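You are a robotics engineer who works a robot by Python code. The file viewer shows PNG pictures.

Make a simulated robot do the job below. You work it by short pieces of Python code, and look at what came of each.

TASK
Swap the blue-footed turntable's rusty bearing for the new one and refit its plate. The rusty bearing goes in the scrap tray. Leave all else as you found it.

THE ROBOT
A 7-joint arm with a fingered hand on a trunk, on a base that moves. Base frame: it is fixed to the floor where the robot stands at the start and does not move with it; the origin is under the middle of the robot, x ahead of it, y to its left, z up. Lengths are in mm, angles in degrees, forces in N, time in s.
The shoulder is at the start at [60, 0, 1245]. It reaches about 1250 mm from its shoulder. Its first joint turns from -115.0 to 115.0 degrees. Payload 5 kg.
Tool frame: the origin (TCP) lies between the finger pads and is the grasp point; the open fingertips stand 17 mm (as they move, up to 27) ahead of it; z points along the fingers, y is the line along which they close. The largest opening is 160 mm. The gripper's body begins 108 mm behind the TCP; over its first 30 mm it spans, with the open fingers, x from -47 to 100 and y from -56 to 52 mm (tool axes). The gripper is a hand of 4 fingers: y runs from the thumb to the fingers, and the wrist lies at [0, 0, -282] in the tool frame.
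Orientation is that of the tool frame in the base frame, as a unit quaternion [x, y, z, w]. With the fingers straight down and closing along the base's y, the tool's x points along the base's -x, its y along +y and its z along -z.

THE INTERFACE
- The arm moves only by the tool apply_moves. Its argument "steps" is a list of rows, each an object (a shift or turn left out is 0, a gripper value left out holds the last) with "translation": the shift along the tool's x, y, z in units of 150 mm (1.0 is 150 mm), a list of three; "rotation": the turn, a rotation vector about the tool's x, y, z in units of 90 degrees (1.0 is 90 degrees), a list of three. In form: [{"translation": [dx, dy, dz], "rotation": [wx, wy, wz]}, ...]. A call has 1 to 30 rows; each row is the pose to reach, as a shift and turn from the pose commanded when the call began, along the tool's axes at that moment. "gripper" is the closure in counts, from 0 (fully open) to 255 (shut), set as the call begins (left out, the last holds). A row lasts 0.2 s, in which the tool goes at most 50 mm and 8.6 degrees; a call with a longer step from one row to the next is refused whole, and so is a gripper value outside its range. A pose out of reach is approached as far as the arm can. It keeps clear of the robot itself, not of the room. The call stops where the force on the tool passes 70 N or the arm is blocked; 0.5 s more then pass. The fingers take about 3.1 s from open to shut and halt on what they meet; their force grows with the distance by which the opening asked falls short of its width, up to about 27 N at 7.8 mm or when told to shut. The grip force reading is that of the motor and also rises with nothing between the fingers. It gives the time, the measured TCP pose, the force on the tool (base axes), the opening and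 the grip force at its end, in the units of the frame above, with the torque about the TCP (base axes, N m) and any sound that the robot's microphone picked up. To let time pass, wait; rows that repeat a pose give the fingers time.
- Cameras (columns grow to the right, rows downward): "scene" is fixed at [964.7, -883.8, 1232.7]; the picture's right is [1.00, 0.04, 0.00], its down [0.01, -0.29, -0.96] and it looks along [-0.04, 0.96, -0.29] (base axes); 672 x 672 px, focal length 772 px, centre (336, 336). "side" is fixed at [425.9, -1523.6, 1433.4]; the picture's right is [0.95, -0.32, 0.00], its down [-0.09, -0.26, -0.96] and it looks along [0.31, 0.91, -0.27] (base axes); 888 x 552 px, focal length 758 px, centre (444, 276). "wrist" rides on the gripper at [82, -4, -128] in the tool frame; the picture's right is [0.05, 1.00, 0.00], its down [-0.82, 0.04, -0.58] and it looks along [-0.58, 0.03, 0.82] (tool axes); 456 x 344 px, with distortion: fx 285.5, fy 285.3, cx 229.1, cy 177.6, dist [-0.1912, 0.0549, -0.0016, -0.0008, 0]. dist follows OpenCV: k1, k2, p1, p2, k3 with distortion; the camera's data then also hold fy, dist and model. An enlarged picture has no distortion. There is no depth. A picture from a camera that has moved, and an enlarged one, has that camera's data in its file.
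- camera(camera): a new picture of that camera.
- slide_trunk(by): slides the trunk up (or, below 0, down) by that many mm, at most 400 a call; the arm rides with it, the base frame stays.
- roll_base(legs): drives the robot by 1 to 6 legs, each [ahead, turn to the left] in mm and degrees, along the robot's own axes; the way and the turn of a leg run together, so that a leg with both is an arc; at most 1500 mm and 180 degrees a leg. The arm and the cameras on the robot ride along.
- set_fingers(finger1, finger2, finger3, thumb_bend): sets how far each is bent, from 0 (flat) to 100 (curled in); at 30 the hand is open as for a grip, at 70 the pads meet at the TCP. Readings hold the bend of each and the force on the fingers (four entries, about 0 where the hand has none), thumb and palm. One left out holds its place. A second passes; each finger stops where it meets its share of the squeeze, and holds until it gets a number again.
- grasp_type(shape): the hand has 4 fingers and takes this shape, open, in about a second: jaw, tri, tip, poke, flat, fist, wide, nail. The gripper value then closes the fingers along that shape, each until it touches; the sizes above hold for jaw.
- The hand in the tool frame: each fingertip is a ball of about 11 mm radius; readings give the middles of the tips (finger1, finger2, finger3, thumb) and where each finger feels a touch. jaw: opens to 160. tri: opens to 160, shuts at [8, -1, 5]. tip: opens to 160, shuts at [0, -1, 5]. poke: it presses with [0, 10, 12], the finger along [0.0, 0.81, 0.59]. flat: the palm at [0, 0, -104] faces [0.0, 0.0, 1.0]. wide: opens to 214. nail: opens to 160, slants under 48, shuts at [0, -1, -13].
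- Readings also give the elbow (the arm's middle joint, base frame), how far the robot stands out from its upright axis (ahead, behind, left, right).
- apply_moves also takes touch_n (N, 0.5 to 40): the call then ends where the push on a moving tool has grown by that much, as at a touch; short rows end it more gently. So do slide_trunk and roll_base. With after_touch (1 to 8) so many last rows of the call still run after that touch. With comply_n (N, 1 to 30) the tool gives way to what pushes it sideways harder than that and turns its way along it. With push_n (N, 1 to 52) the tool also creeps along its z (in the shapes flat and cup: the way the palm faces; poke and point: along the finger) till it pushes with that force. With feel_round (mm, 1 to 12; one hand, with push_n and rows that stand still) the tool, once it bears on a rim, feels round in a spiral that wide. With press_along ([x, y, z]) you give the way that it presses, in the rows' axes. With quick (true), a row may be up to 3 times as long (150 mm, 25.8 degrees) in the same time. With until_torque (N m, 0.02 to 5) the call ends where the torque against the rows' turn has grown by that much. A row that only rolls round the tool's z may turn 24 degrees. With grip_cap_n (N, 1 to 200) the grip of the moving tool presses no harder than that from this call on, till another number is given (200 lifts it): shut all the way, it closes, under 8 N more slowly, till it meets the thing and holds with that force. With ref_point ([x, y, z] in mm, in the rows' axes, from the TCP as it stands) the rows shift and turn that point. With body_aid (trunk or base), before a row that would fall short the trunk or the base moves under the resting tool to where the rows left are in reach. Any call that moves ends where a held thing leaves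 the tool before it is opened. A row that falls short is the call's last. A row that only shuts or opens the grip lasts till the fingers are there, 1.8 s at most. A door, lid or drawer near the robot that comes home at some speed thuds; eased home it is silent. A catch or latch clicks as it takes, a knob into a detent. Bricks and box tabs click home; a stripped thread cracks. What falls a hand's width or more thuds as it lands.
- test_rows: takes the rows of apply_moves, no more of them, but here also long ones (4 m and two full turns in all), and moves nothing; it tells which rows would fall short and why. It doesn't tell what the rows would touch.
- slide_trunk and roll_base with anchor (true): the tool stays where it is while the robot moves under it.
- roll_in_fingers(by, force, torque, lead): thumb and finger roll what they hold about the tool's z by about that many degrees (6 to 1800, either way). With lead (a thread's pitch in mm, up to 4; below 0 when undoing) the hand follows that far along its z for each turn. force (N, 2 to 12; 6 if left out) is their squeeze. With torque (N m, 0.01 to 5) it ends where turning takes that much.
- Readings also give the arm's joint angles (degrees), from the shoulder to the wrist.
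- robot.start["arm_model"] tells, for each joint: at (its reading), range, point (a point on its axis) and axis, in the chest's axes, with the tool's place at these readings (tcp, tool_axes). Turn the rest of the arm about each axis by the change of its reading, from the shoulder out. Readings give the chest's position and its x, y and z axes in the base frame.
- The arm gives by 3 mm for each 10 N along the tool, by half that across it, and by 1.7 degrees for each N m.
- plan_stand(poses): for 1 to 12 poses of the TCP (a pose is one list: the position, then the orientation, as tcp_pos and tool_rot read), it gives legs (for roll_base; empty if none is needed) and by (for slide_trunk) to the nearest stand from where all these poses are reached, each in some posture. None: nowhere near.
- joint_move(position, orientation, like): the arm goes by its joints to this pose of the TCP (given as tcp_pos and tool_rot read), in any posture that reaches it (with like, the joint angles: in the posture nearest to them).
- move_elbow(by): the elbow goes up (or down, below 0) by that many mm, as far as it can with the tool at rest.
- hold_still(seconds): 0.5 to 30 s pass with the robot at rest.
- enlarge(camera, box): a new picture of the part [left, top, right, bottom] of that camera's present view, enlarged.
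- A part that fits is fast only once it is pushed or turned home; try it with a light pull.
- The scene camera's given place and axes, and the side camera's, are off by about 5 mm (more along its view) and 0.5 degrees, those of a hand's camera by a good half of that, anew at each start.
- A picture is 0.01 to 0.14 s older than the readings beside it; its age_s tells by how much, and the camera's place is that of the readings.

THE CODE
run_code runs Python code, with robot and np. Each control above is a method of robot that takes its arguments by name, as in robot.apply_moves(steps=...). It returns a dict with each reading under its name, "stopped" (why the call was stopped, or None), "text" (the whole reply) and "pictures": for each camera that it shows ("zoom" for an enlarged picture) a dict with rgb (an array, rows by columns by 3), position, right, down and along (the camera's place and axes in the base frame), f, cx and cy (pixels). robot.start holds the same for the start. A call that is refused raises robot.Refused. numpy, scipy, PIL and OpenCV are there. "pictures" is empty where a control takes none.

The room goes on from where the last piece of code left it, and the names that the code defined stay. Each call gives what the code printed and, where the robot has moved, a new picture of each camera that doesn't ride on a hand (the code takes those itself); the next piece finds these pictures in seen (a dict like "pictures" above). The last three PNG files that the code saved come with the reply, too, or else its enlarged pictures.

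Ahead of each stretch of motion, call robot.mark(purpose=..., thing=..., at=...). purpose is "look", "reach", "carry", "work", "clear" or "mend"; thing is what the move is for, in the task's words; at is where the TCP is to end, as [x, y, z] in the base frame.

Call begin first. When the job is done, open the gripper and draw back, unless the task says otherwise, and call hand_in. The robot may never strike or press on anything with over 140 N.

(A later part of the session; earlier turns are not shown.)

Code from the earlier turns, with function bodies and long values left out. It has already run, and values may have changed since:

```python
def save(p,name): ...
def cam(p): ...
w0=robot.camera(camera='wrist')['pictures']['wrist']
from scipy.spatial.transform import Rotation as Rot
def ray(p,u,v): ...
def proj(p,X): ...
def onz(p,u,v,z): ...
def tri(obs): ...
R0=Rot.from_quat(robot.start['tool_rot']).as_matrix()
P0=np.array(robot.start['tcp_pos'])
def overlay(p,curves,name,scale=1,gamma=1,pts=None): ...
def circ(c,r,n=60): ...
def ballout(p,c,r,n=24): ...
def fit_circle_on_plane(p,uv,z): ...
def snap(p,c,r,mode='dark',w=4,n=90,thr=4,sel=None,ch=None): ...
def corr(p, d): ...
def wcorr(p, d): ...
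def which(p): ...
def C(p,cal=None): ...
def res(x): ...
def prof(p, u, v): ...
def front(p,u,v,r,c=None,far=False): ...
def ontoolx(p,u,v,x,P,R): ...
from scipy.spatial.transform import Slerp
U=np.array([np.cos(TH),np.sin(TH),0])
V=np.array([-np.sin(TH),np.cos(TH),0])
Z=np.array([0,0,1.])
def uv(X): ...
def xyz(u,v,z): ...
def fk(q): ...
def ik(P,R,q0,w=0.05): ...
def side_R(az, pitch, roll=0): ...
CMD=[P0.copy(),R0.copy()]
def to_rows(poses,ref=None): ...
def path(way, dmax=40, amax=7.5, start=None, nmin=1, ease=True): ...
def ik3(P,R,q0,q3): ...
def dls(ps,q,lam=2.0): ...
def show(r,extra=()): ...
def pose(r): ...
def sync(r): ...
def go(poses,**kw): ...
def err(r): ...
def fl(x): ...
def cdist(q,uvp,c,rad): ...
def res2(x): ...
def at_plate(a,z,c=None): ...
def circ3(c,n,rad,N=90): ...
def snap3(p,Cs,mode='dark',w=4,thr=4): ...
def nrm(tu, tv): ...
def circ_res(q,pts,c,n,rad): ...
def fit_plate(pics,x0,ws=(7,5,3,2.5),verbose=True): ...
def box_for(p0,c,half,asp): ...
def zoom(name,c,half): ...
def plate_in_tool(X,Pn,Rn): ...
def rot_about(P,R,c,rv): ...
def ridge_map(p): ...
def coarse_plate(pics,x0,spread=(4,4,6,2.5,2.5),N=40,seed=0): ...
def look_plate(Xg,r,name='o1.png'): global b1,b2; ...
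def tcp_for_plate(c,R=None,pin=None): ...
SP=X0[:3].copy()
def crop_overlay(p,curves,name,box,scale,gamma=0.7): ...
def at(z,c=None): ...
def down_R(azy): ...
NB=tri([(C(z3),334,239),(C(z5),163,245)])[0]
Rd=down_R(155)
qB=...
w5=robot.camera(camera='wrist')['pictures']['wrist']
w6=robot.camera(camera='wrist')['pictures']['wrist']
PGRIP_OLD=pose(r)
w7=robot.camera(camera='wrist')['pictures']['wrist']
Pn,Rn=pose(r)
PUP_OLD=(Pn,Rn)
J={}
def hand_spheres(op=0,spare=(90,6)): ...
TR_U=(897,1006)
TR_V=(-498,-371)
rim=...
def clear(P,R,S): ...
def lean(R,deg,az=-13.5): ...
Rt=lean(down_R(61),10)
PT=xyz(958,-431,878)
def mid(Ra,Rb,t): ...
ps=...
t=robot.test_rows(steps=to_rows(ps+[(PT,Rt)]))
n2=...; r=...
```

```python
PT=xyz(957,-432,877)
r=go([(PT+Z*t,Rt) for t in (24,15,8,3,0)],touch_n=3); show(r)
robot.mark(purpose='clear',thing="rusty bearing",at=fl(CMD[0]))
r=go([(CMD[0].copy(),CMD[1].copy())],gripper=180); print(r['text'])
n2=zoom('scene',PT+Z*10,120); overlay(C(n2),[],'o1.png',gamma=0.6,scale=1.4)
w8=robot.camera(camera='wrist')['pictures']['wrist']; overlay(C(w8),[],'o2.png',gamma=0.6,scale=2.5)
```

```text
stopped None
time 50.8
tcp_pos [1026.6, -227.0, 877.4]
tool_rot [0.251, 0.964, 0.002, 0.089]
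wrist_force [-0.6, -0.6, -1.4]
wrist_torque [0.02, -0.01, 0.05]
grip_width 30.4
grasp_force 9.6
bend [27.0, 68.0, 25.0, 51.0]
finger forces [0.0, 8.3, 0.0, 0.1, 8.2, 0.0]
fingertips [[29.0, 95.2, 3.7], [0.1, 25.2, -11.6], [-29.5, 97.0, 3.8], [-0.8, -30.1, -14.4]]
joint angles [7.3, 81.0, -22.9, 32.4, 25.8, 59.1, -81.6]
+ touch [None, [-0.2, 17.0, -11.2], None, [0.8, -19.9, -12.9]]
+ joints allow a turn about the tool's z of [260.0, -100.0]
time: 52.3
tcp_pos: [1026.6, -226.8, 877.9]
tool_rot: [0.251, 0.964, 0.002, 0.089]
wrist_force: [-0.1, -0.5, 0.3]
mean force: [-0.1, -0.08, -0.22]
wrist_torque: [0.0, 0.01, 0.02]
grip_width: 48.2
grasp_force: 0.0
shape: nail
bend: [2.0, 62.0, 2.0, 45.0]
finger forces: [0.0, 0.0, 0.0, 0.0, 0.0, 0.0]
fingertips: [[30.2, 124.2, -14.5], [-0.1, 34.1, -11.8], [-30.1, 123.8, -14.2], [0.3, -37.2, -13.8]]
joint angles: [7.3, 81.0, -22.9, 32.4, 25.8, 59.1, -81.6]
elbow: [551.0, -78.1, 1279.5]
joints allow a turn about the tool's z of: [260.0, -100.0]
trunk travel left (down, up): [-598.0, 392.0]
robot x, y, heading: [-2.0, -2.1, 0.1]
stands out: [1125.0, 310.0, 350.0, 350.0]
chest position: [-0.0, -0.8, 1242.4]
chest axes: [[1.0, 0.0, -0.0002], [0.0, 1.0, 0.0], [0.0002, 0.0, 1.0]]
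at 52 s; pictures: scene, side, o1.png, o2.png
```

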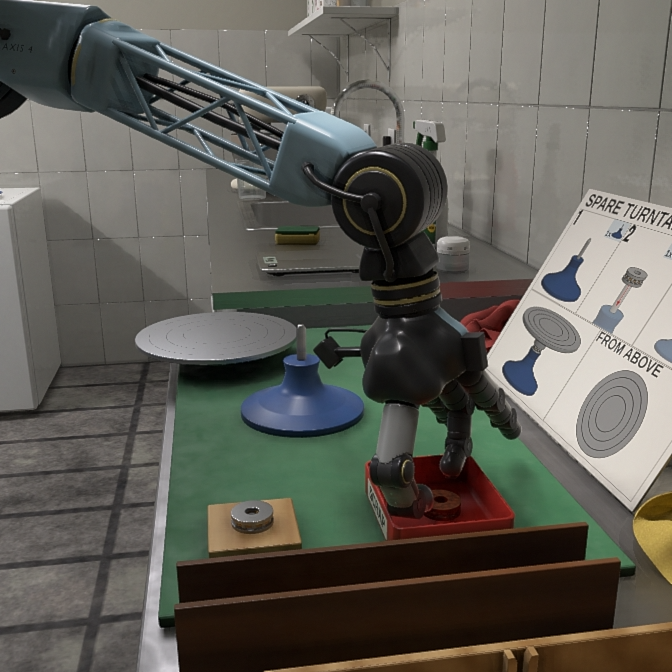

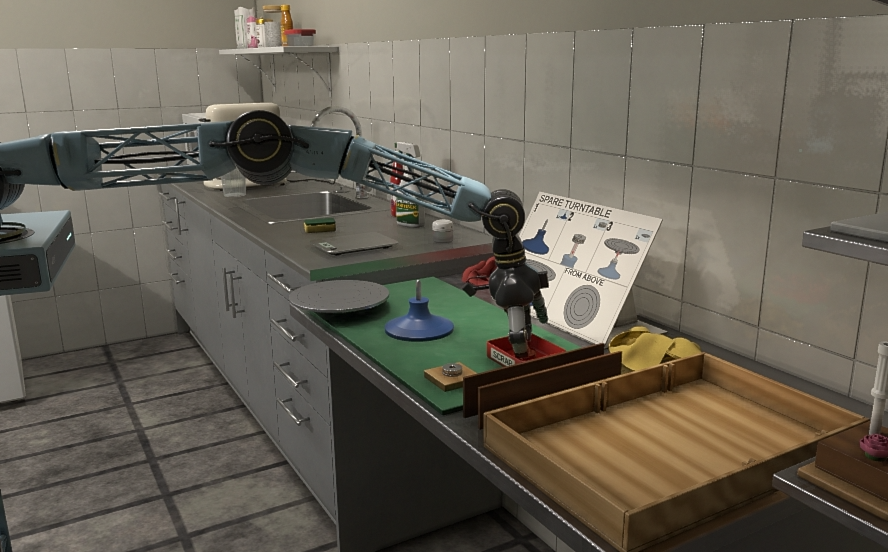

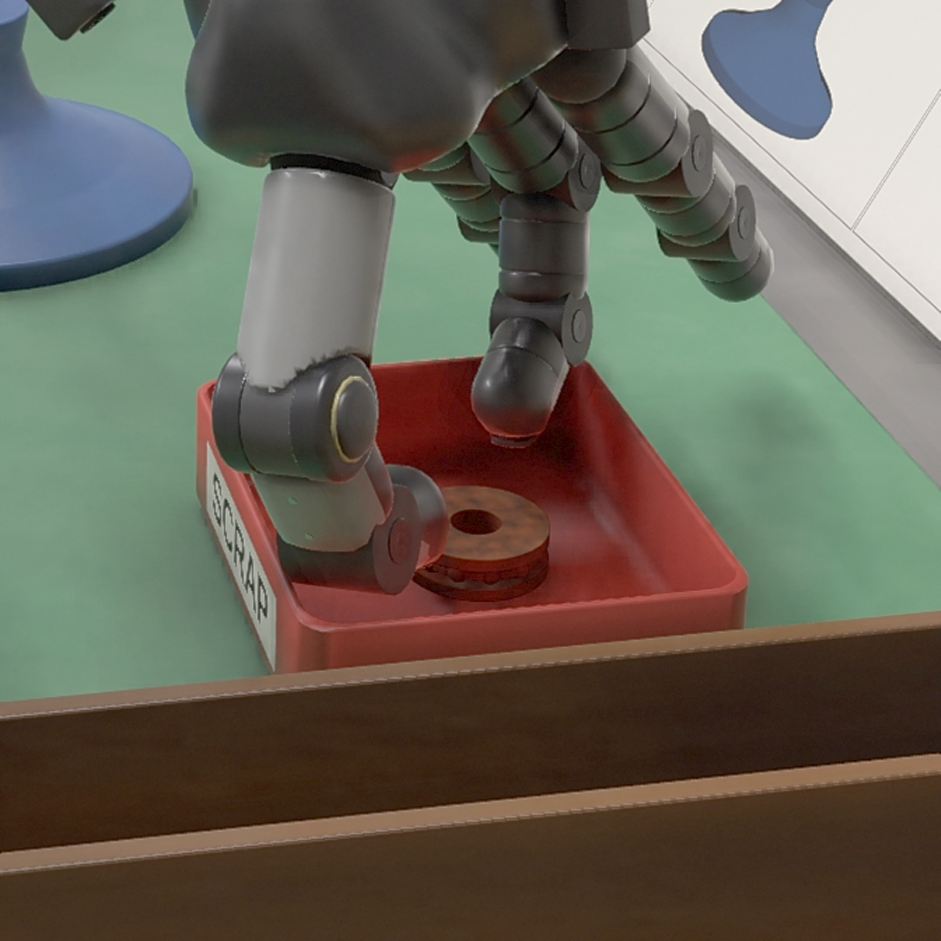

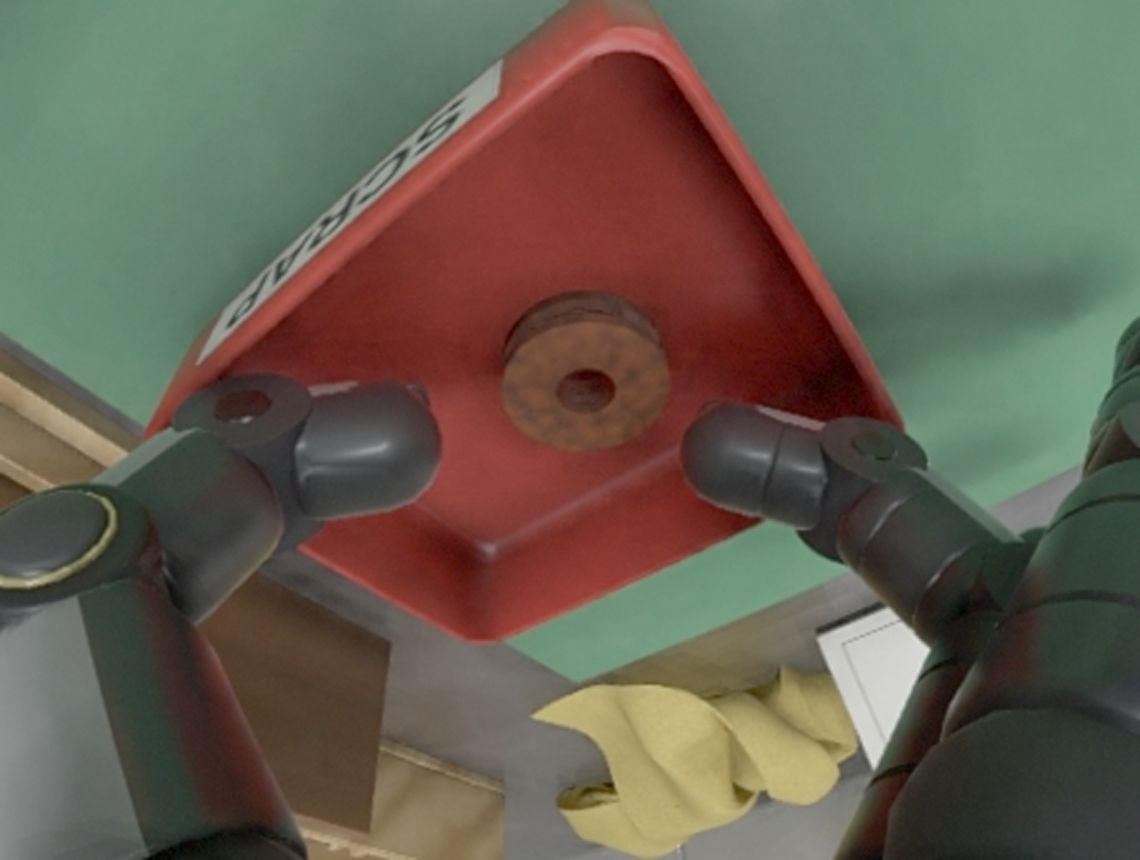

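```python
Rn_=down_R(135)
PN=np.r_[NB[:2],898]
ps=path([(PT+Z*35-U*5,Rt),(xyz(900,-432,945),mid(Rt,Rn_,.4)),(xyz(805,-434,930),mid(Rt,Rn_,.95)),(PN,Rn_)],dmax=30,amax=7.5)
print(len(ps),[clear(p,R,hand_spheres(8,(124,-14)))[0] for p,R in ps])
t=robot.test_rows(steps=to_rows(ps)); print(t['text'])
if t['text'].startswith('every'):
    robot.mark(purpose='reach',thing="new bearing",at=fl(np.r_[NB[:2],868]))
    r=go(ps); show(r,('elbow',)); print(err(r))
    n2=zoom('scene',PN-Z*10,70); overlay(C(n2),[circ(NB,18.9,30)],'o1.png',gamma=0.6,scale=1.4)
    w9=robot.camera(camera='wrist')['pictures']['wrist']; overlay(C(w9),[circ(NB,18.9,30),circ(NB,6.9,12)],'o2.png',gamma=0.6,scale=2.5)
```

```text
14 [np.float64(10.8), np.float64(31.5), np.float64(42.9), np.float64(50.2), np.float64(55.4), np.float64(57.6), np.float64(58.3), np.float64(62.1), np.float64(65.8), np.float64(69.1), np.float64(71.5), np.float64(73.3), np.float64(71.2), np.float64(71.5)]
every row is in reach
fingertips at the last pose, as now bent (base frame): [[746.0, -199.0, 912.0], [831.0, -241.0, 910.0], [788.0, -156.0, 912.0], [881.0, -291.0, 912.0]]
stopped None
time 55.6
tcp_pos [855.3, -263.9, 896.7]
tool_rot [-0.384, 0.923, 0.0, 0.001]
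wrist_force [-0.8, 0.8, -0.3]
wrist_torque [-0.01, 0.0, -0.02]
grip_width 48.2
grasp_force 0.1
bend [2.0, 62.0, 1.0, 45.0]
finger forces [0.1, 0.1, 0.1, 0.0, 0.0, 0.1]
fingertips [[29.0, 125.4, -15.8], [-0.1, 34.1, -11.8], [-30.3, 125.2, -15.0], [0.3, -37.2, -13.8]]
joint angles [13.0, 61.5, -10.1, 69.4, 11.8, 49.9, -160.7]
elbow [506.3, -111.8, 1441.8]
+ joints allow a turn about the tool's z of [360.0, -40.0]
(array([ 0.4,  1.3, -1.3]), array([ 0.04, -0.11,  0.18]))
at 56 s; pictures: scene, side, o1.png, o2.png
```

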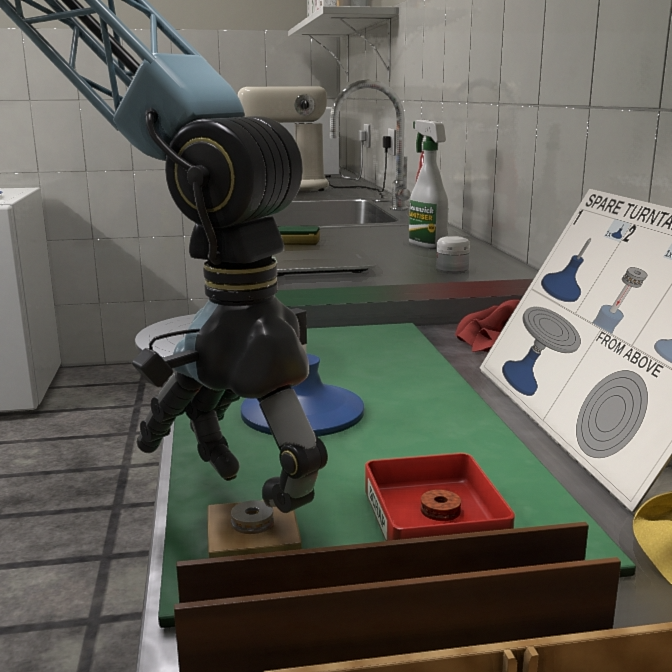

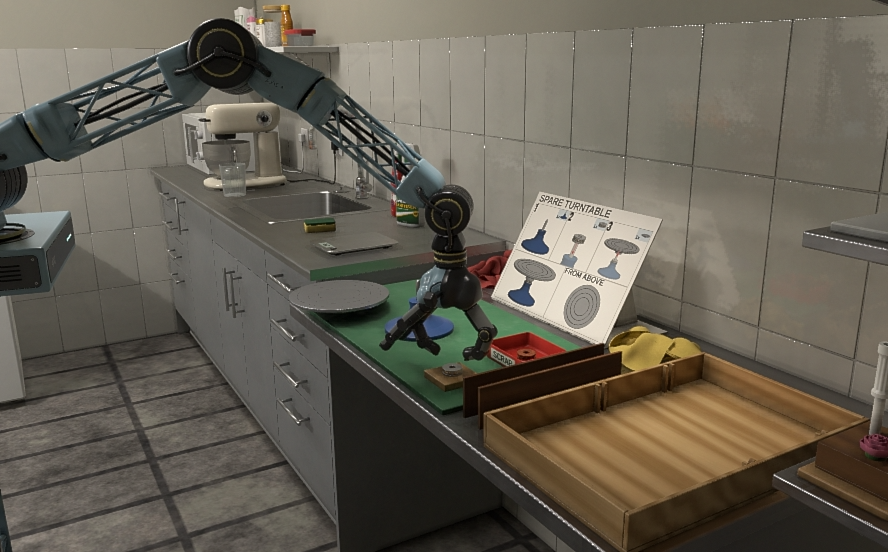

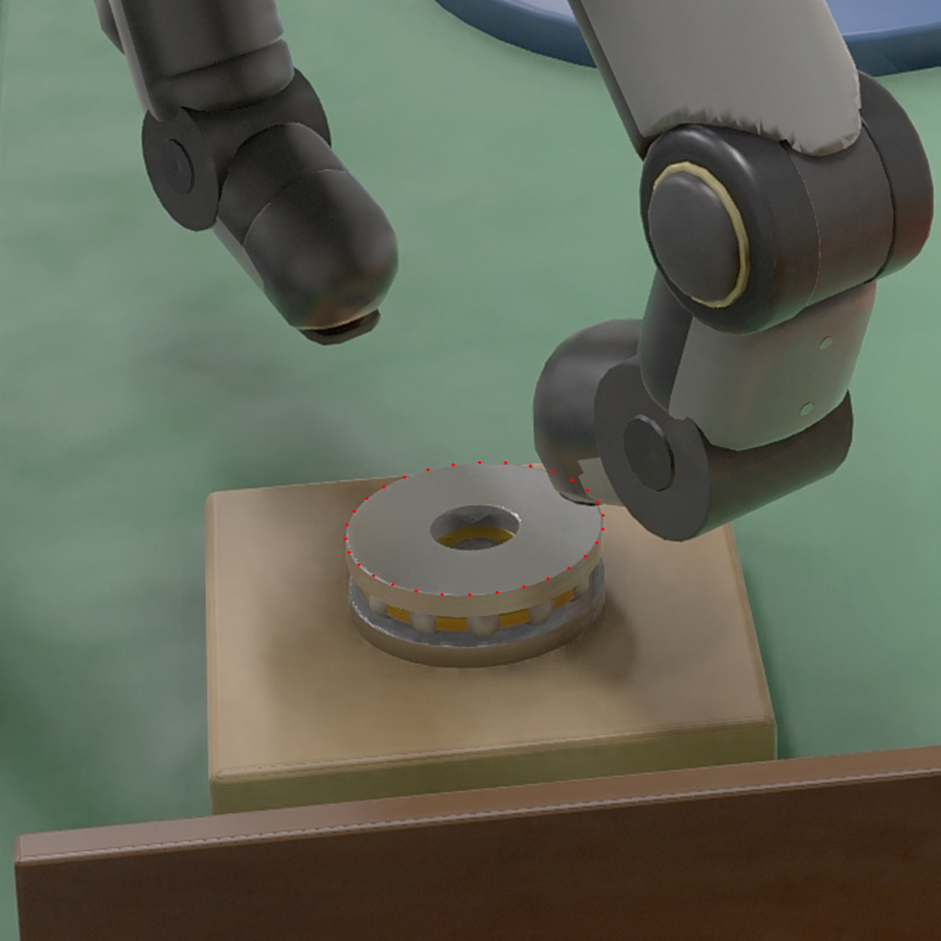

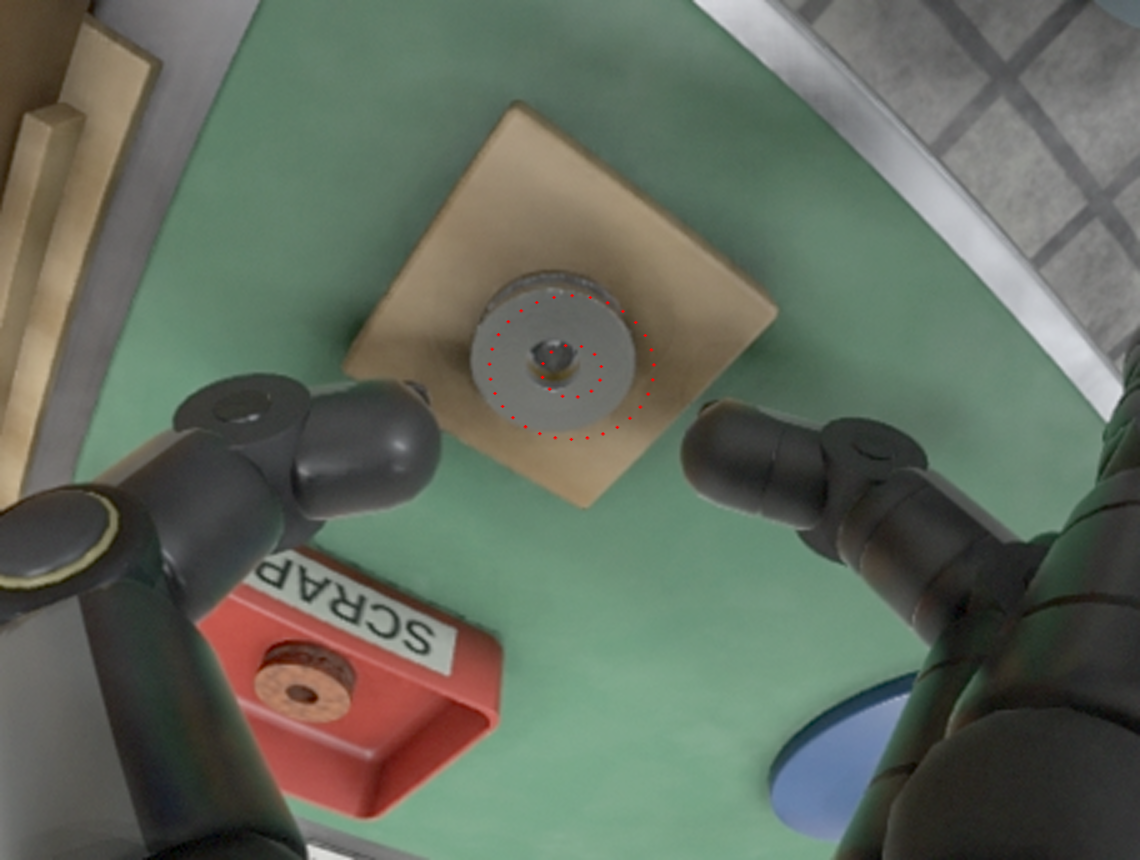

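```python
def wtool(p,u,v,zt,Pn,Rn):
    o,d=ray(C(p),u,v); o=Rn.T@(o-Pn); d=Rn.T@d; return o+d*(zt-o[2])/d[2]
def s25(u,v): return (u+.5)/2.5-.5,(v+.5)/2.5-.5
P5=np.array([876.3,22.7,964.6]); R5=Rot.from_quat([-0.538,0.843,-0.002,0]).as_matrix()
a=wtool(w5,*s25(559,340),964.6-934.4,P5,R5); b=wtool(w6,*s25(557,447),922.2-934.4,*PGRIP_OLD); b2_=wtool(w7,*s25(555.5,451),-12.2,*PUP_OLD)
Pn,Rn=pose(r); c=wtool(w9,*s25(553,360),Pn[2]-NB[2],Pn,Rn)
print(a,b,b2_,c)
Tn=np.array(r['fingertips'])@Rn.T+Pn
n3=zoom('side',PN-Z*5,125)
overlay(C(n2),[ballout(C(n2),Tn[1],10.5),ballout(C(n2),Tn[3],12.3)],'o1.png',gamma=0.6,scale=1.4)
crop_overlay(C(n3),[ballout(C(n3),Tn[1],10.5),ballout(C(n3),Tn[3],12.3),circ(NB,18.9,30)],'o2.png',(270,130,630,420),3,gamma=0.5)
```

```text
[ 3.46 -3.12 30.2 ] [  2.96  -2.87 -12.2 ] [  0.36  -3.12 -12.2 ] [ 3.98 -4.92 17.04]
at 56 s; pictures: o1.png, o2.png
```

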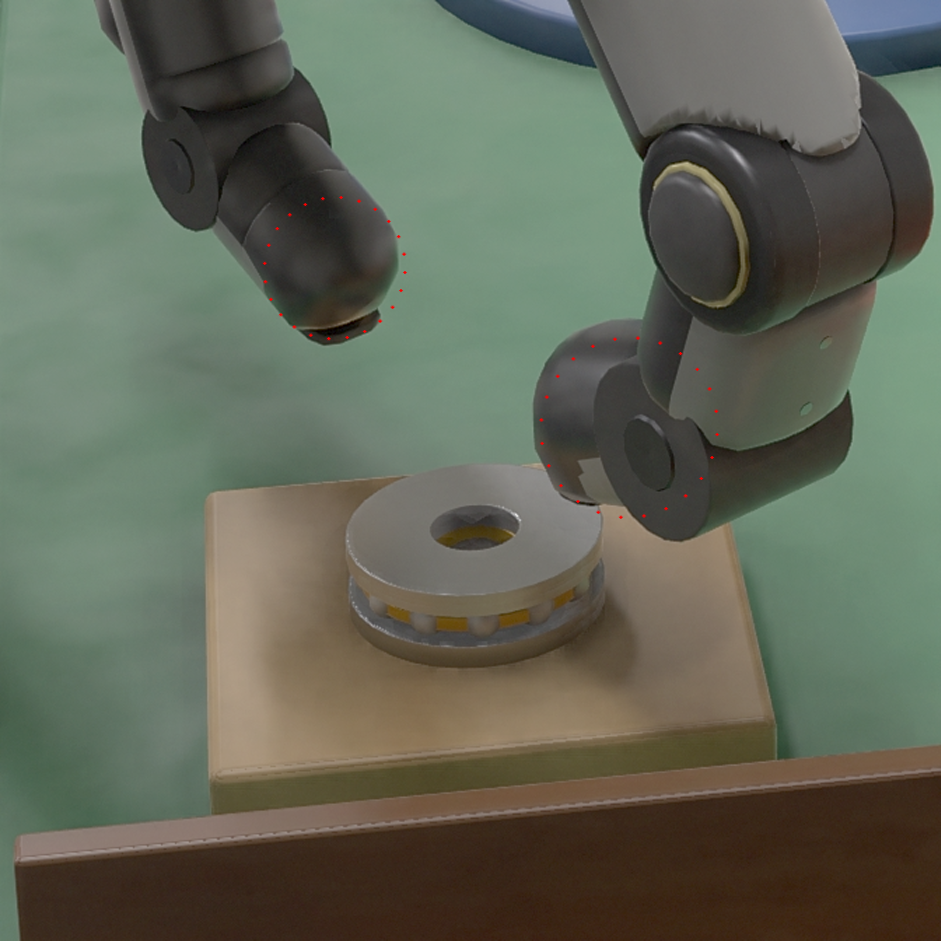

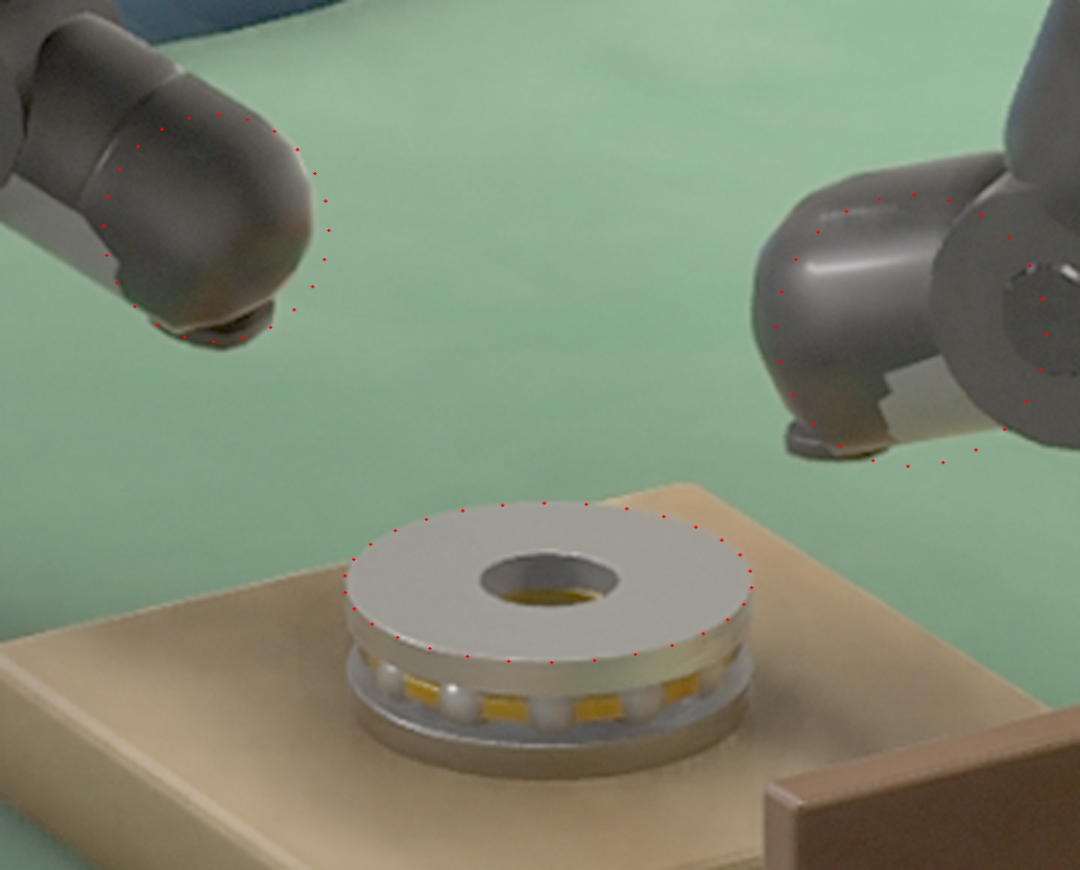

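```python
G=np.array([856.0,-266.1,0])
robot.mark(purpose='reach',thing="new bearing",at=fl(G+Z*867))
r=go([(G+Z*z,Rn_) for z in (890,881,875,871,869,867.5,866.3,865.2)],touch_n=2.0); show(r)
if r['tcp_pos'][2]<870.5:
    CMD[1]=Rn_.copy()
    r=go([(CMD[0].copy(),Rn_)],gripper=255,grip_cap_n=10); show(r)
    if 26<r['grip_width']<38 and min(r['finger forces'][1],r['finger forces'][4])>4:
        Pa=CMD[0].copy()
        robot.mark(purpose='carry',thing="new bearing",at=fl(Pa+Z*30))
        r=go([(Pa+Z*t,Rn_) for t in (4,12,20,28)]); show(r)
n2=zoom('scene',CMD[0],70); overlay(C(n2),[],'o1.png',gamma=0.6,scale=1.4)
w10=robot.camera(camera='wrist')['pictures']['wrist']; overlay(C(w10),[],'o2.png',gamma=0.6,scale=2.5)
```

```text
stopped stopped in row 8: the force on the tool changed by as much as was asked; the commanded pose now lies on the row's line, as far along as the tool got
time 58.4
tcp_pos [855.7, -267.1, 866.6]
tool_rot [-0.383, 0.924, 0.0, 0.002]
wrist_force [0.0, 0.0, 1.9]
wrist_torque [0.01, 0.03, -0.02]
grip_width 47.9
grasp_force 0.1
bend [2.0, 62.0, 1.0, 45.0]
finger forces [0.1, 1.9, 0.0, 0.0, 0.0, 0.0]
fingertips [[29.0, 125.4, -15.8], [-0.1, 34.1, -11.8], [-30.3, 125.2, -15.0], [0.3, -37.2, -13.8]]
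joint angles [12.7, 64.3, -10.9, 68.2, 13.4, 48.6, -161.5]
+ touch [None, [1.5, 27.9, -1.2], None, None]
+ joints allow a turn about the tool's z of [360.0, -40.0]
+ stopped in row 8 the force on the tool changed by as much as was asked; the commanded pose now lies on the row's line, as far along as the tool got
stopped None
time 59.5
tcp_pos [855.7, -267.1, 866.2]
tool_rot [-0.383, 0.924, -0.001, 0.002]
wrist_force [-0.7, 0.4, 0.2]
wrist_torque [-0.06, -0.02, -0.02]
grip_width 34.3
grasp_force 9.9
bend [2.0, 67.0, 3.0, 51.0]
finger forces [0.0, 2.6, 0.0, 0.1, 2.8, 0.1]
fingertips [[30.2, 124.1, -14.8], [0.3, 26.3, -12.0], [-30.0, 123.2, -12.6], [-0.4, -31.2, -14.4]]
joint angles [12.7, 64.3, -10.9, 68.2, 13.4, 48.5, -161.5]
+ mean force [-0.21, 0.06, 1.07]
+ touch [None, [2.9, 17.6, -11.3], None, [-0.5, -21.7, -12.2]]
+ joints allow a turn about the tool's z of [360.0, -40.0]
at 59 s; pictures: scene, side, o1.png, o2.png
```

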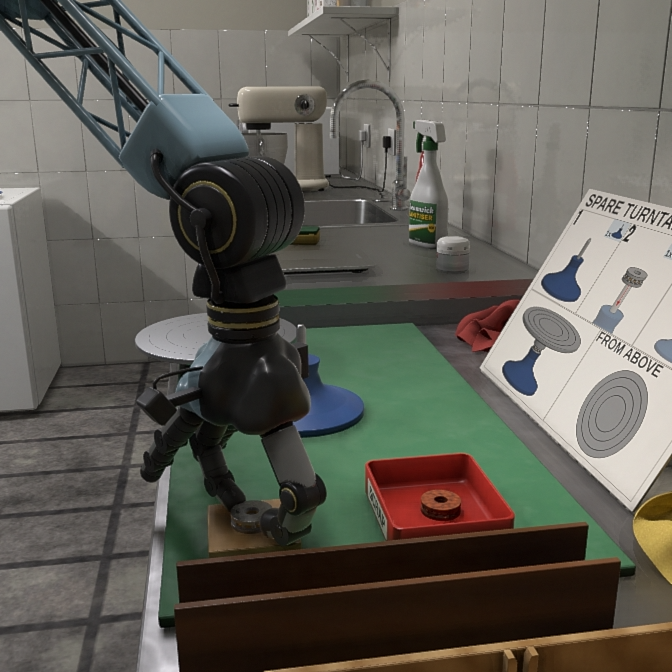

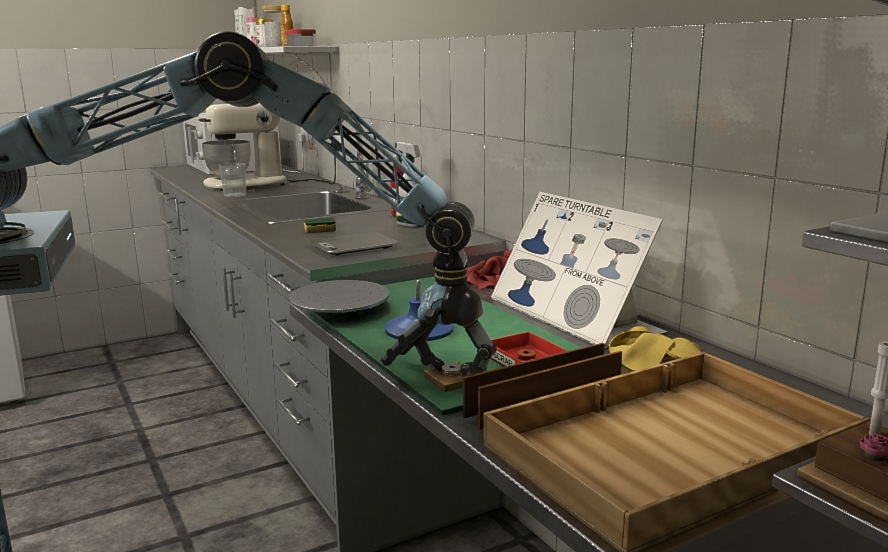

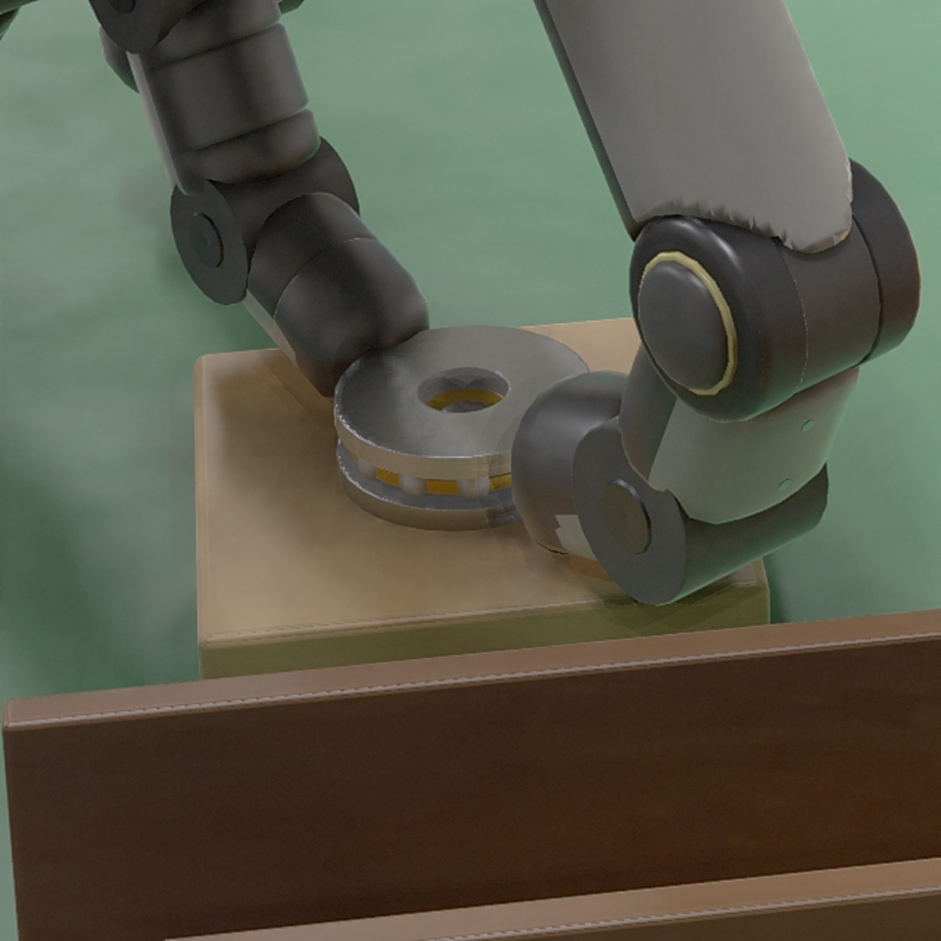

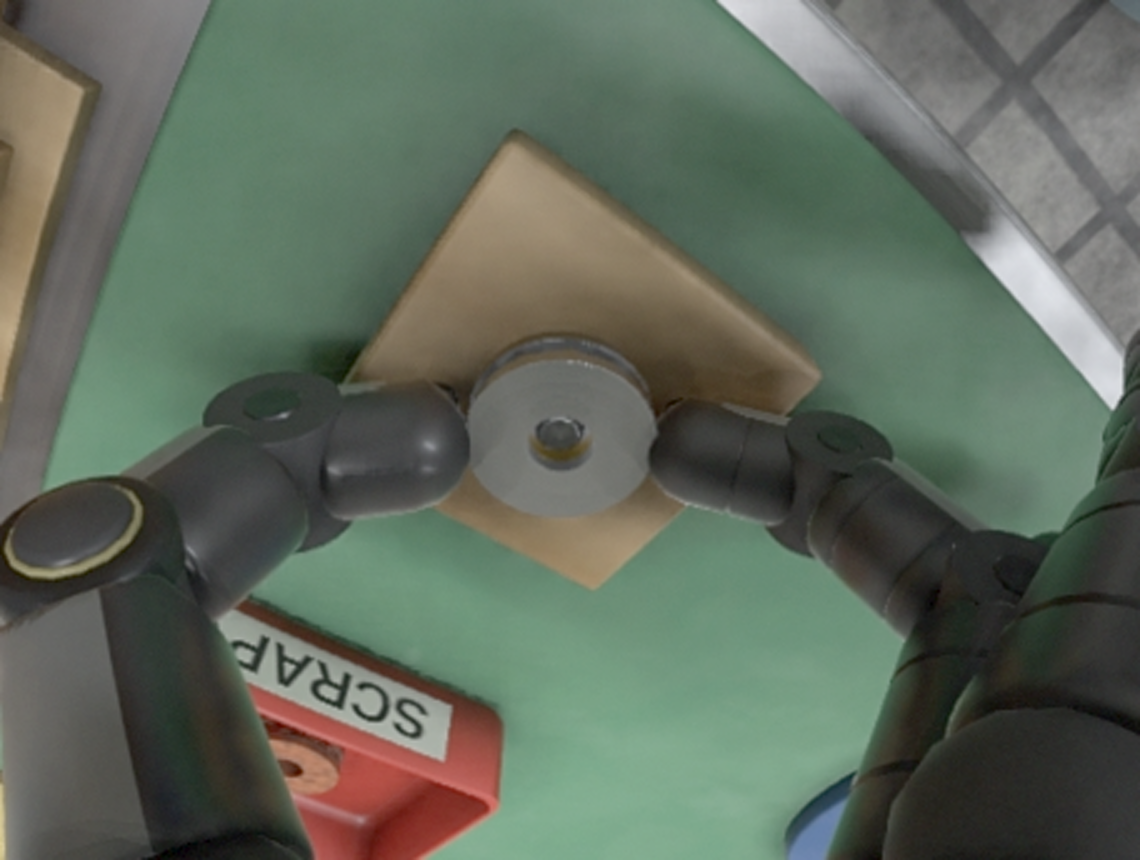

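```python
Pa=CMD[0].copy()
robot.mark(purpose='carry',thing="new bearing",at=fl(Pa+Z*30))
r=go([(Pa+Z*t,Rn_) for t in (0,0,0.5,4,12,20,28)]); show(r)
n2=zoom('scene',CMD[0],70); overlay(C(n2),[],'o1.png',gamma=0.6,scale=1.4)
w10=robot.camera(camera='wrist')['pictures']['wrist']; overlay(C(w10),[],'o2.png',gamma=0.6,scale=2.5)
```

```text
stopped None
time 61.5
tcp_pos [857.1, -266.0, 892.8]
tool_rot [-0.384, 0.923, 0.001, 0.0]
wrist_force [-0.5, -0.2, 0.3]
wrist_torque [0.04, 0.03, 0.0]
grip_width 31.9
grasp_force 10.2
bend [24.0, 68.0, 23.0, 51.0]
finger forces [0.0, 8.0, 0.0, 0.1, 8.4, 0.1]
fingertips [[30.4, 98.7, 4.2], [0.3, 26.3, -12.0], [-30.2, 98.9, 3.0], [-0.3, -29.4, -14.2]]
joint angles [12.5, 62.2, -10.9, 68.6, 12.6, 50.4, -161.0]
+ touch [None, [1.8, 18.3, -12.2], None, [-0.2, -19.7, -13.0]]
+ joints allow a turn about the tool's z of [360.0, -40.0]
at 61 s; pictures: scene, side, o1.png, o2.png
```

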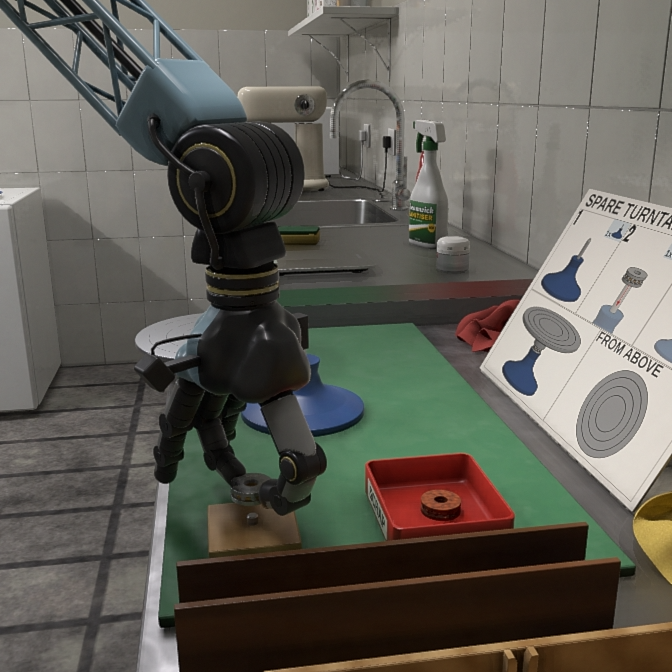

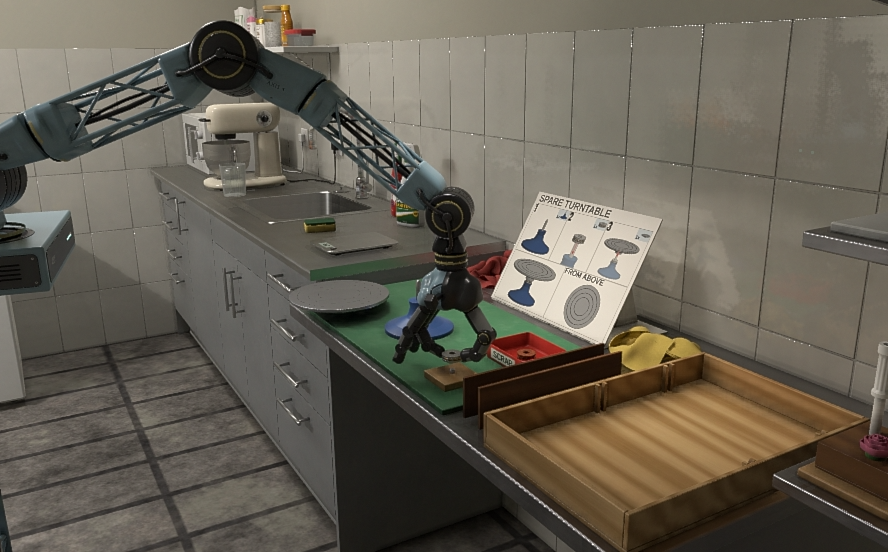

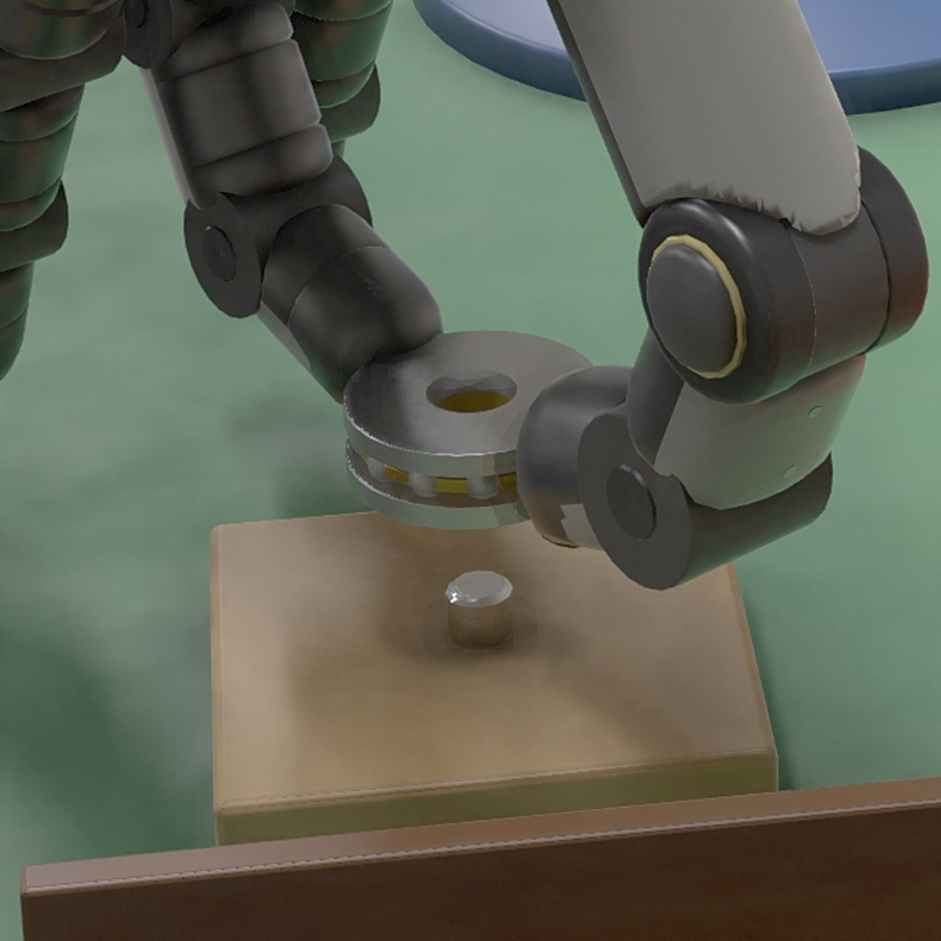

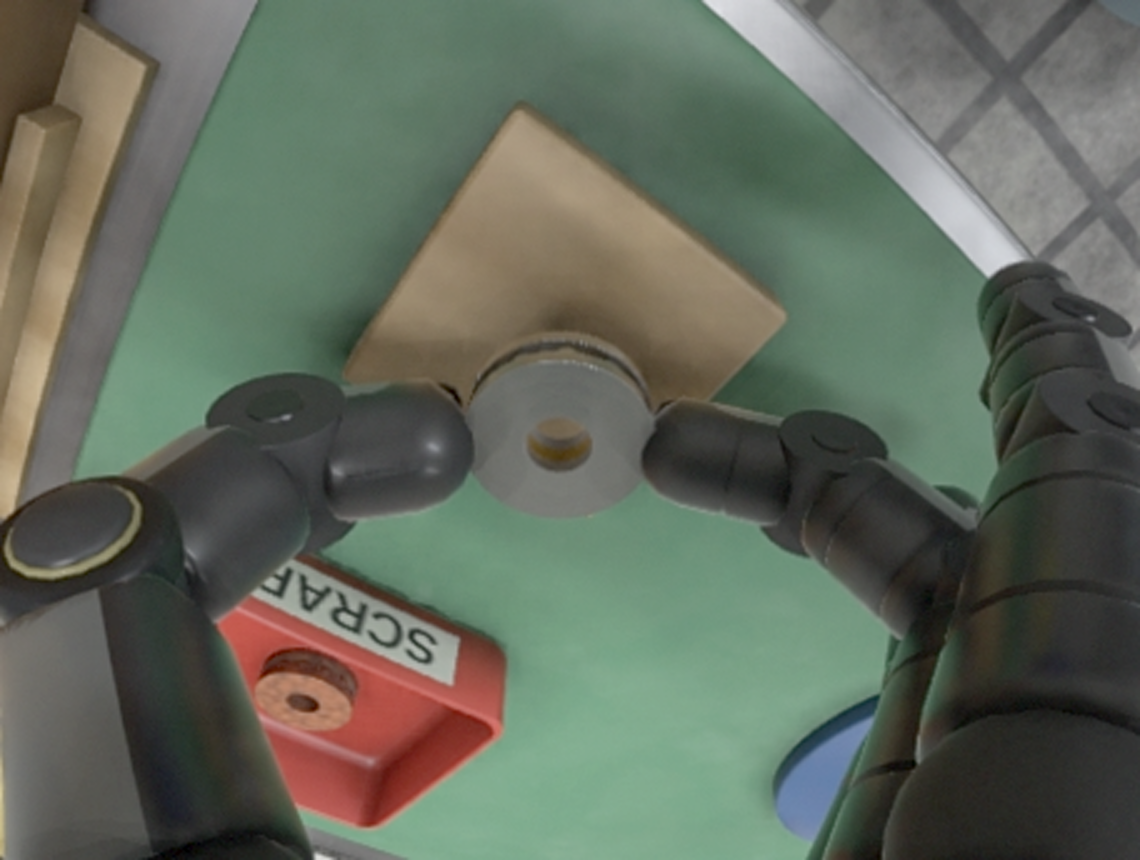

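```python
Pn,Rn=pose(r)
cnew=wtool(w10,*s25(559.5,444),-12.2,Pn,Rn); print(cnew, b2_)
def wpix_tool(u,v,zt):
    return wtool(w0,u,v,zt,P0,R0)
off=wpix_tool(*s25(559.5,444),-12.2)-wpix_tool(*s25(555.5,451),-12.2); print(off)
PH=at(976)-Rd@np.r_[off[:2],0]; print(PH)
ps=path([(xyz(790,-415,935),mid(Rn_,Rd,.1)),(xyz(830,-280,990),mid(Rn_,Rd,.6)),(PH+Z*14-V*18-U*4,Rd),(PH,Rd)],dmax=28,amax=7)
print(len(ps))
robot.mark(purpose='carry',thing="new bearing",at=fl(at(923)))
r=go(ps); show(r); print(err(r))
n4=zoom('scene',at(975),66); overlay(C(n4),[],'o1.png',gamma=0.5,scale=1.5)
n5=zoom('side',at(975),125); crop_overlay(C(n5),[],'o3.png',(300,150,600,420),3,gamma=0.5)
w11=robot.camera(camera='wrist')['pictures']['wrist']; overlay(C(w11),[],'o2.png',gamma=0.6,scale=2.5)
```

```text
[  0.63  -2.53 -12.2 ] [  0.36  -3.12 -12.2 ]
[1.72 0.71 0.  ]
[877.4   23.42 976.  ]
14
stopped None
time 64.8
tcp_pos [876.1, 24.8, 974.8]
tool_rot [-0.535, 0.845, -0.001, 0.0]
wrist_force [0.2, -0.6, -0.6]
wrist_torque [0.0, -0.04, 0.0]
grip_width 31.9
grasp_force 9.9
bend [24.0, 68.0, 23.0, 51.0]
finger forces [0.0, 7.9, 0.0, 0.1, 8.3, 0.0]
fingertips [[30.4, 98.7, 4.2], [0.3, 26.3, -12.0], [-30.2, 98.9, 3.0], [-0.3, -29.4, -14.2]]
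joint angles [-5.9, 53.6, -7.1, 74.4, 7.2, 52.3, -157.5]
+ touch [None, [1.7, 18.3, -11.7], None, [-0.4, -20.6, -12.5]]
+ joints allow a turn about the tool's z of [360.0, -50.0]
(array([-1.3 ,  1.38, -1.2 ]), array([-0.1 , -0.06, -0.32]))
at 65 s; pictures: scene, side, o1.png, o3.png, o2.png
```

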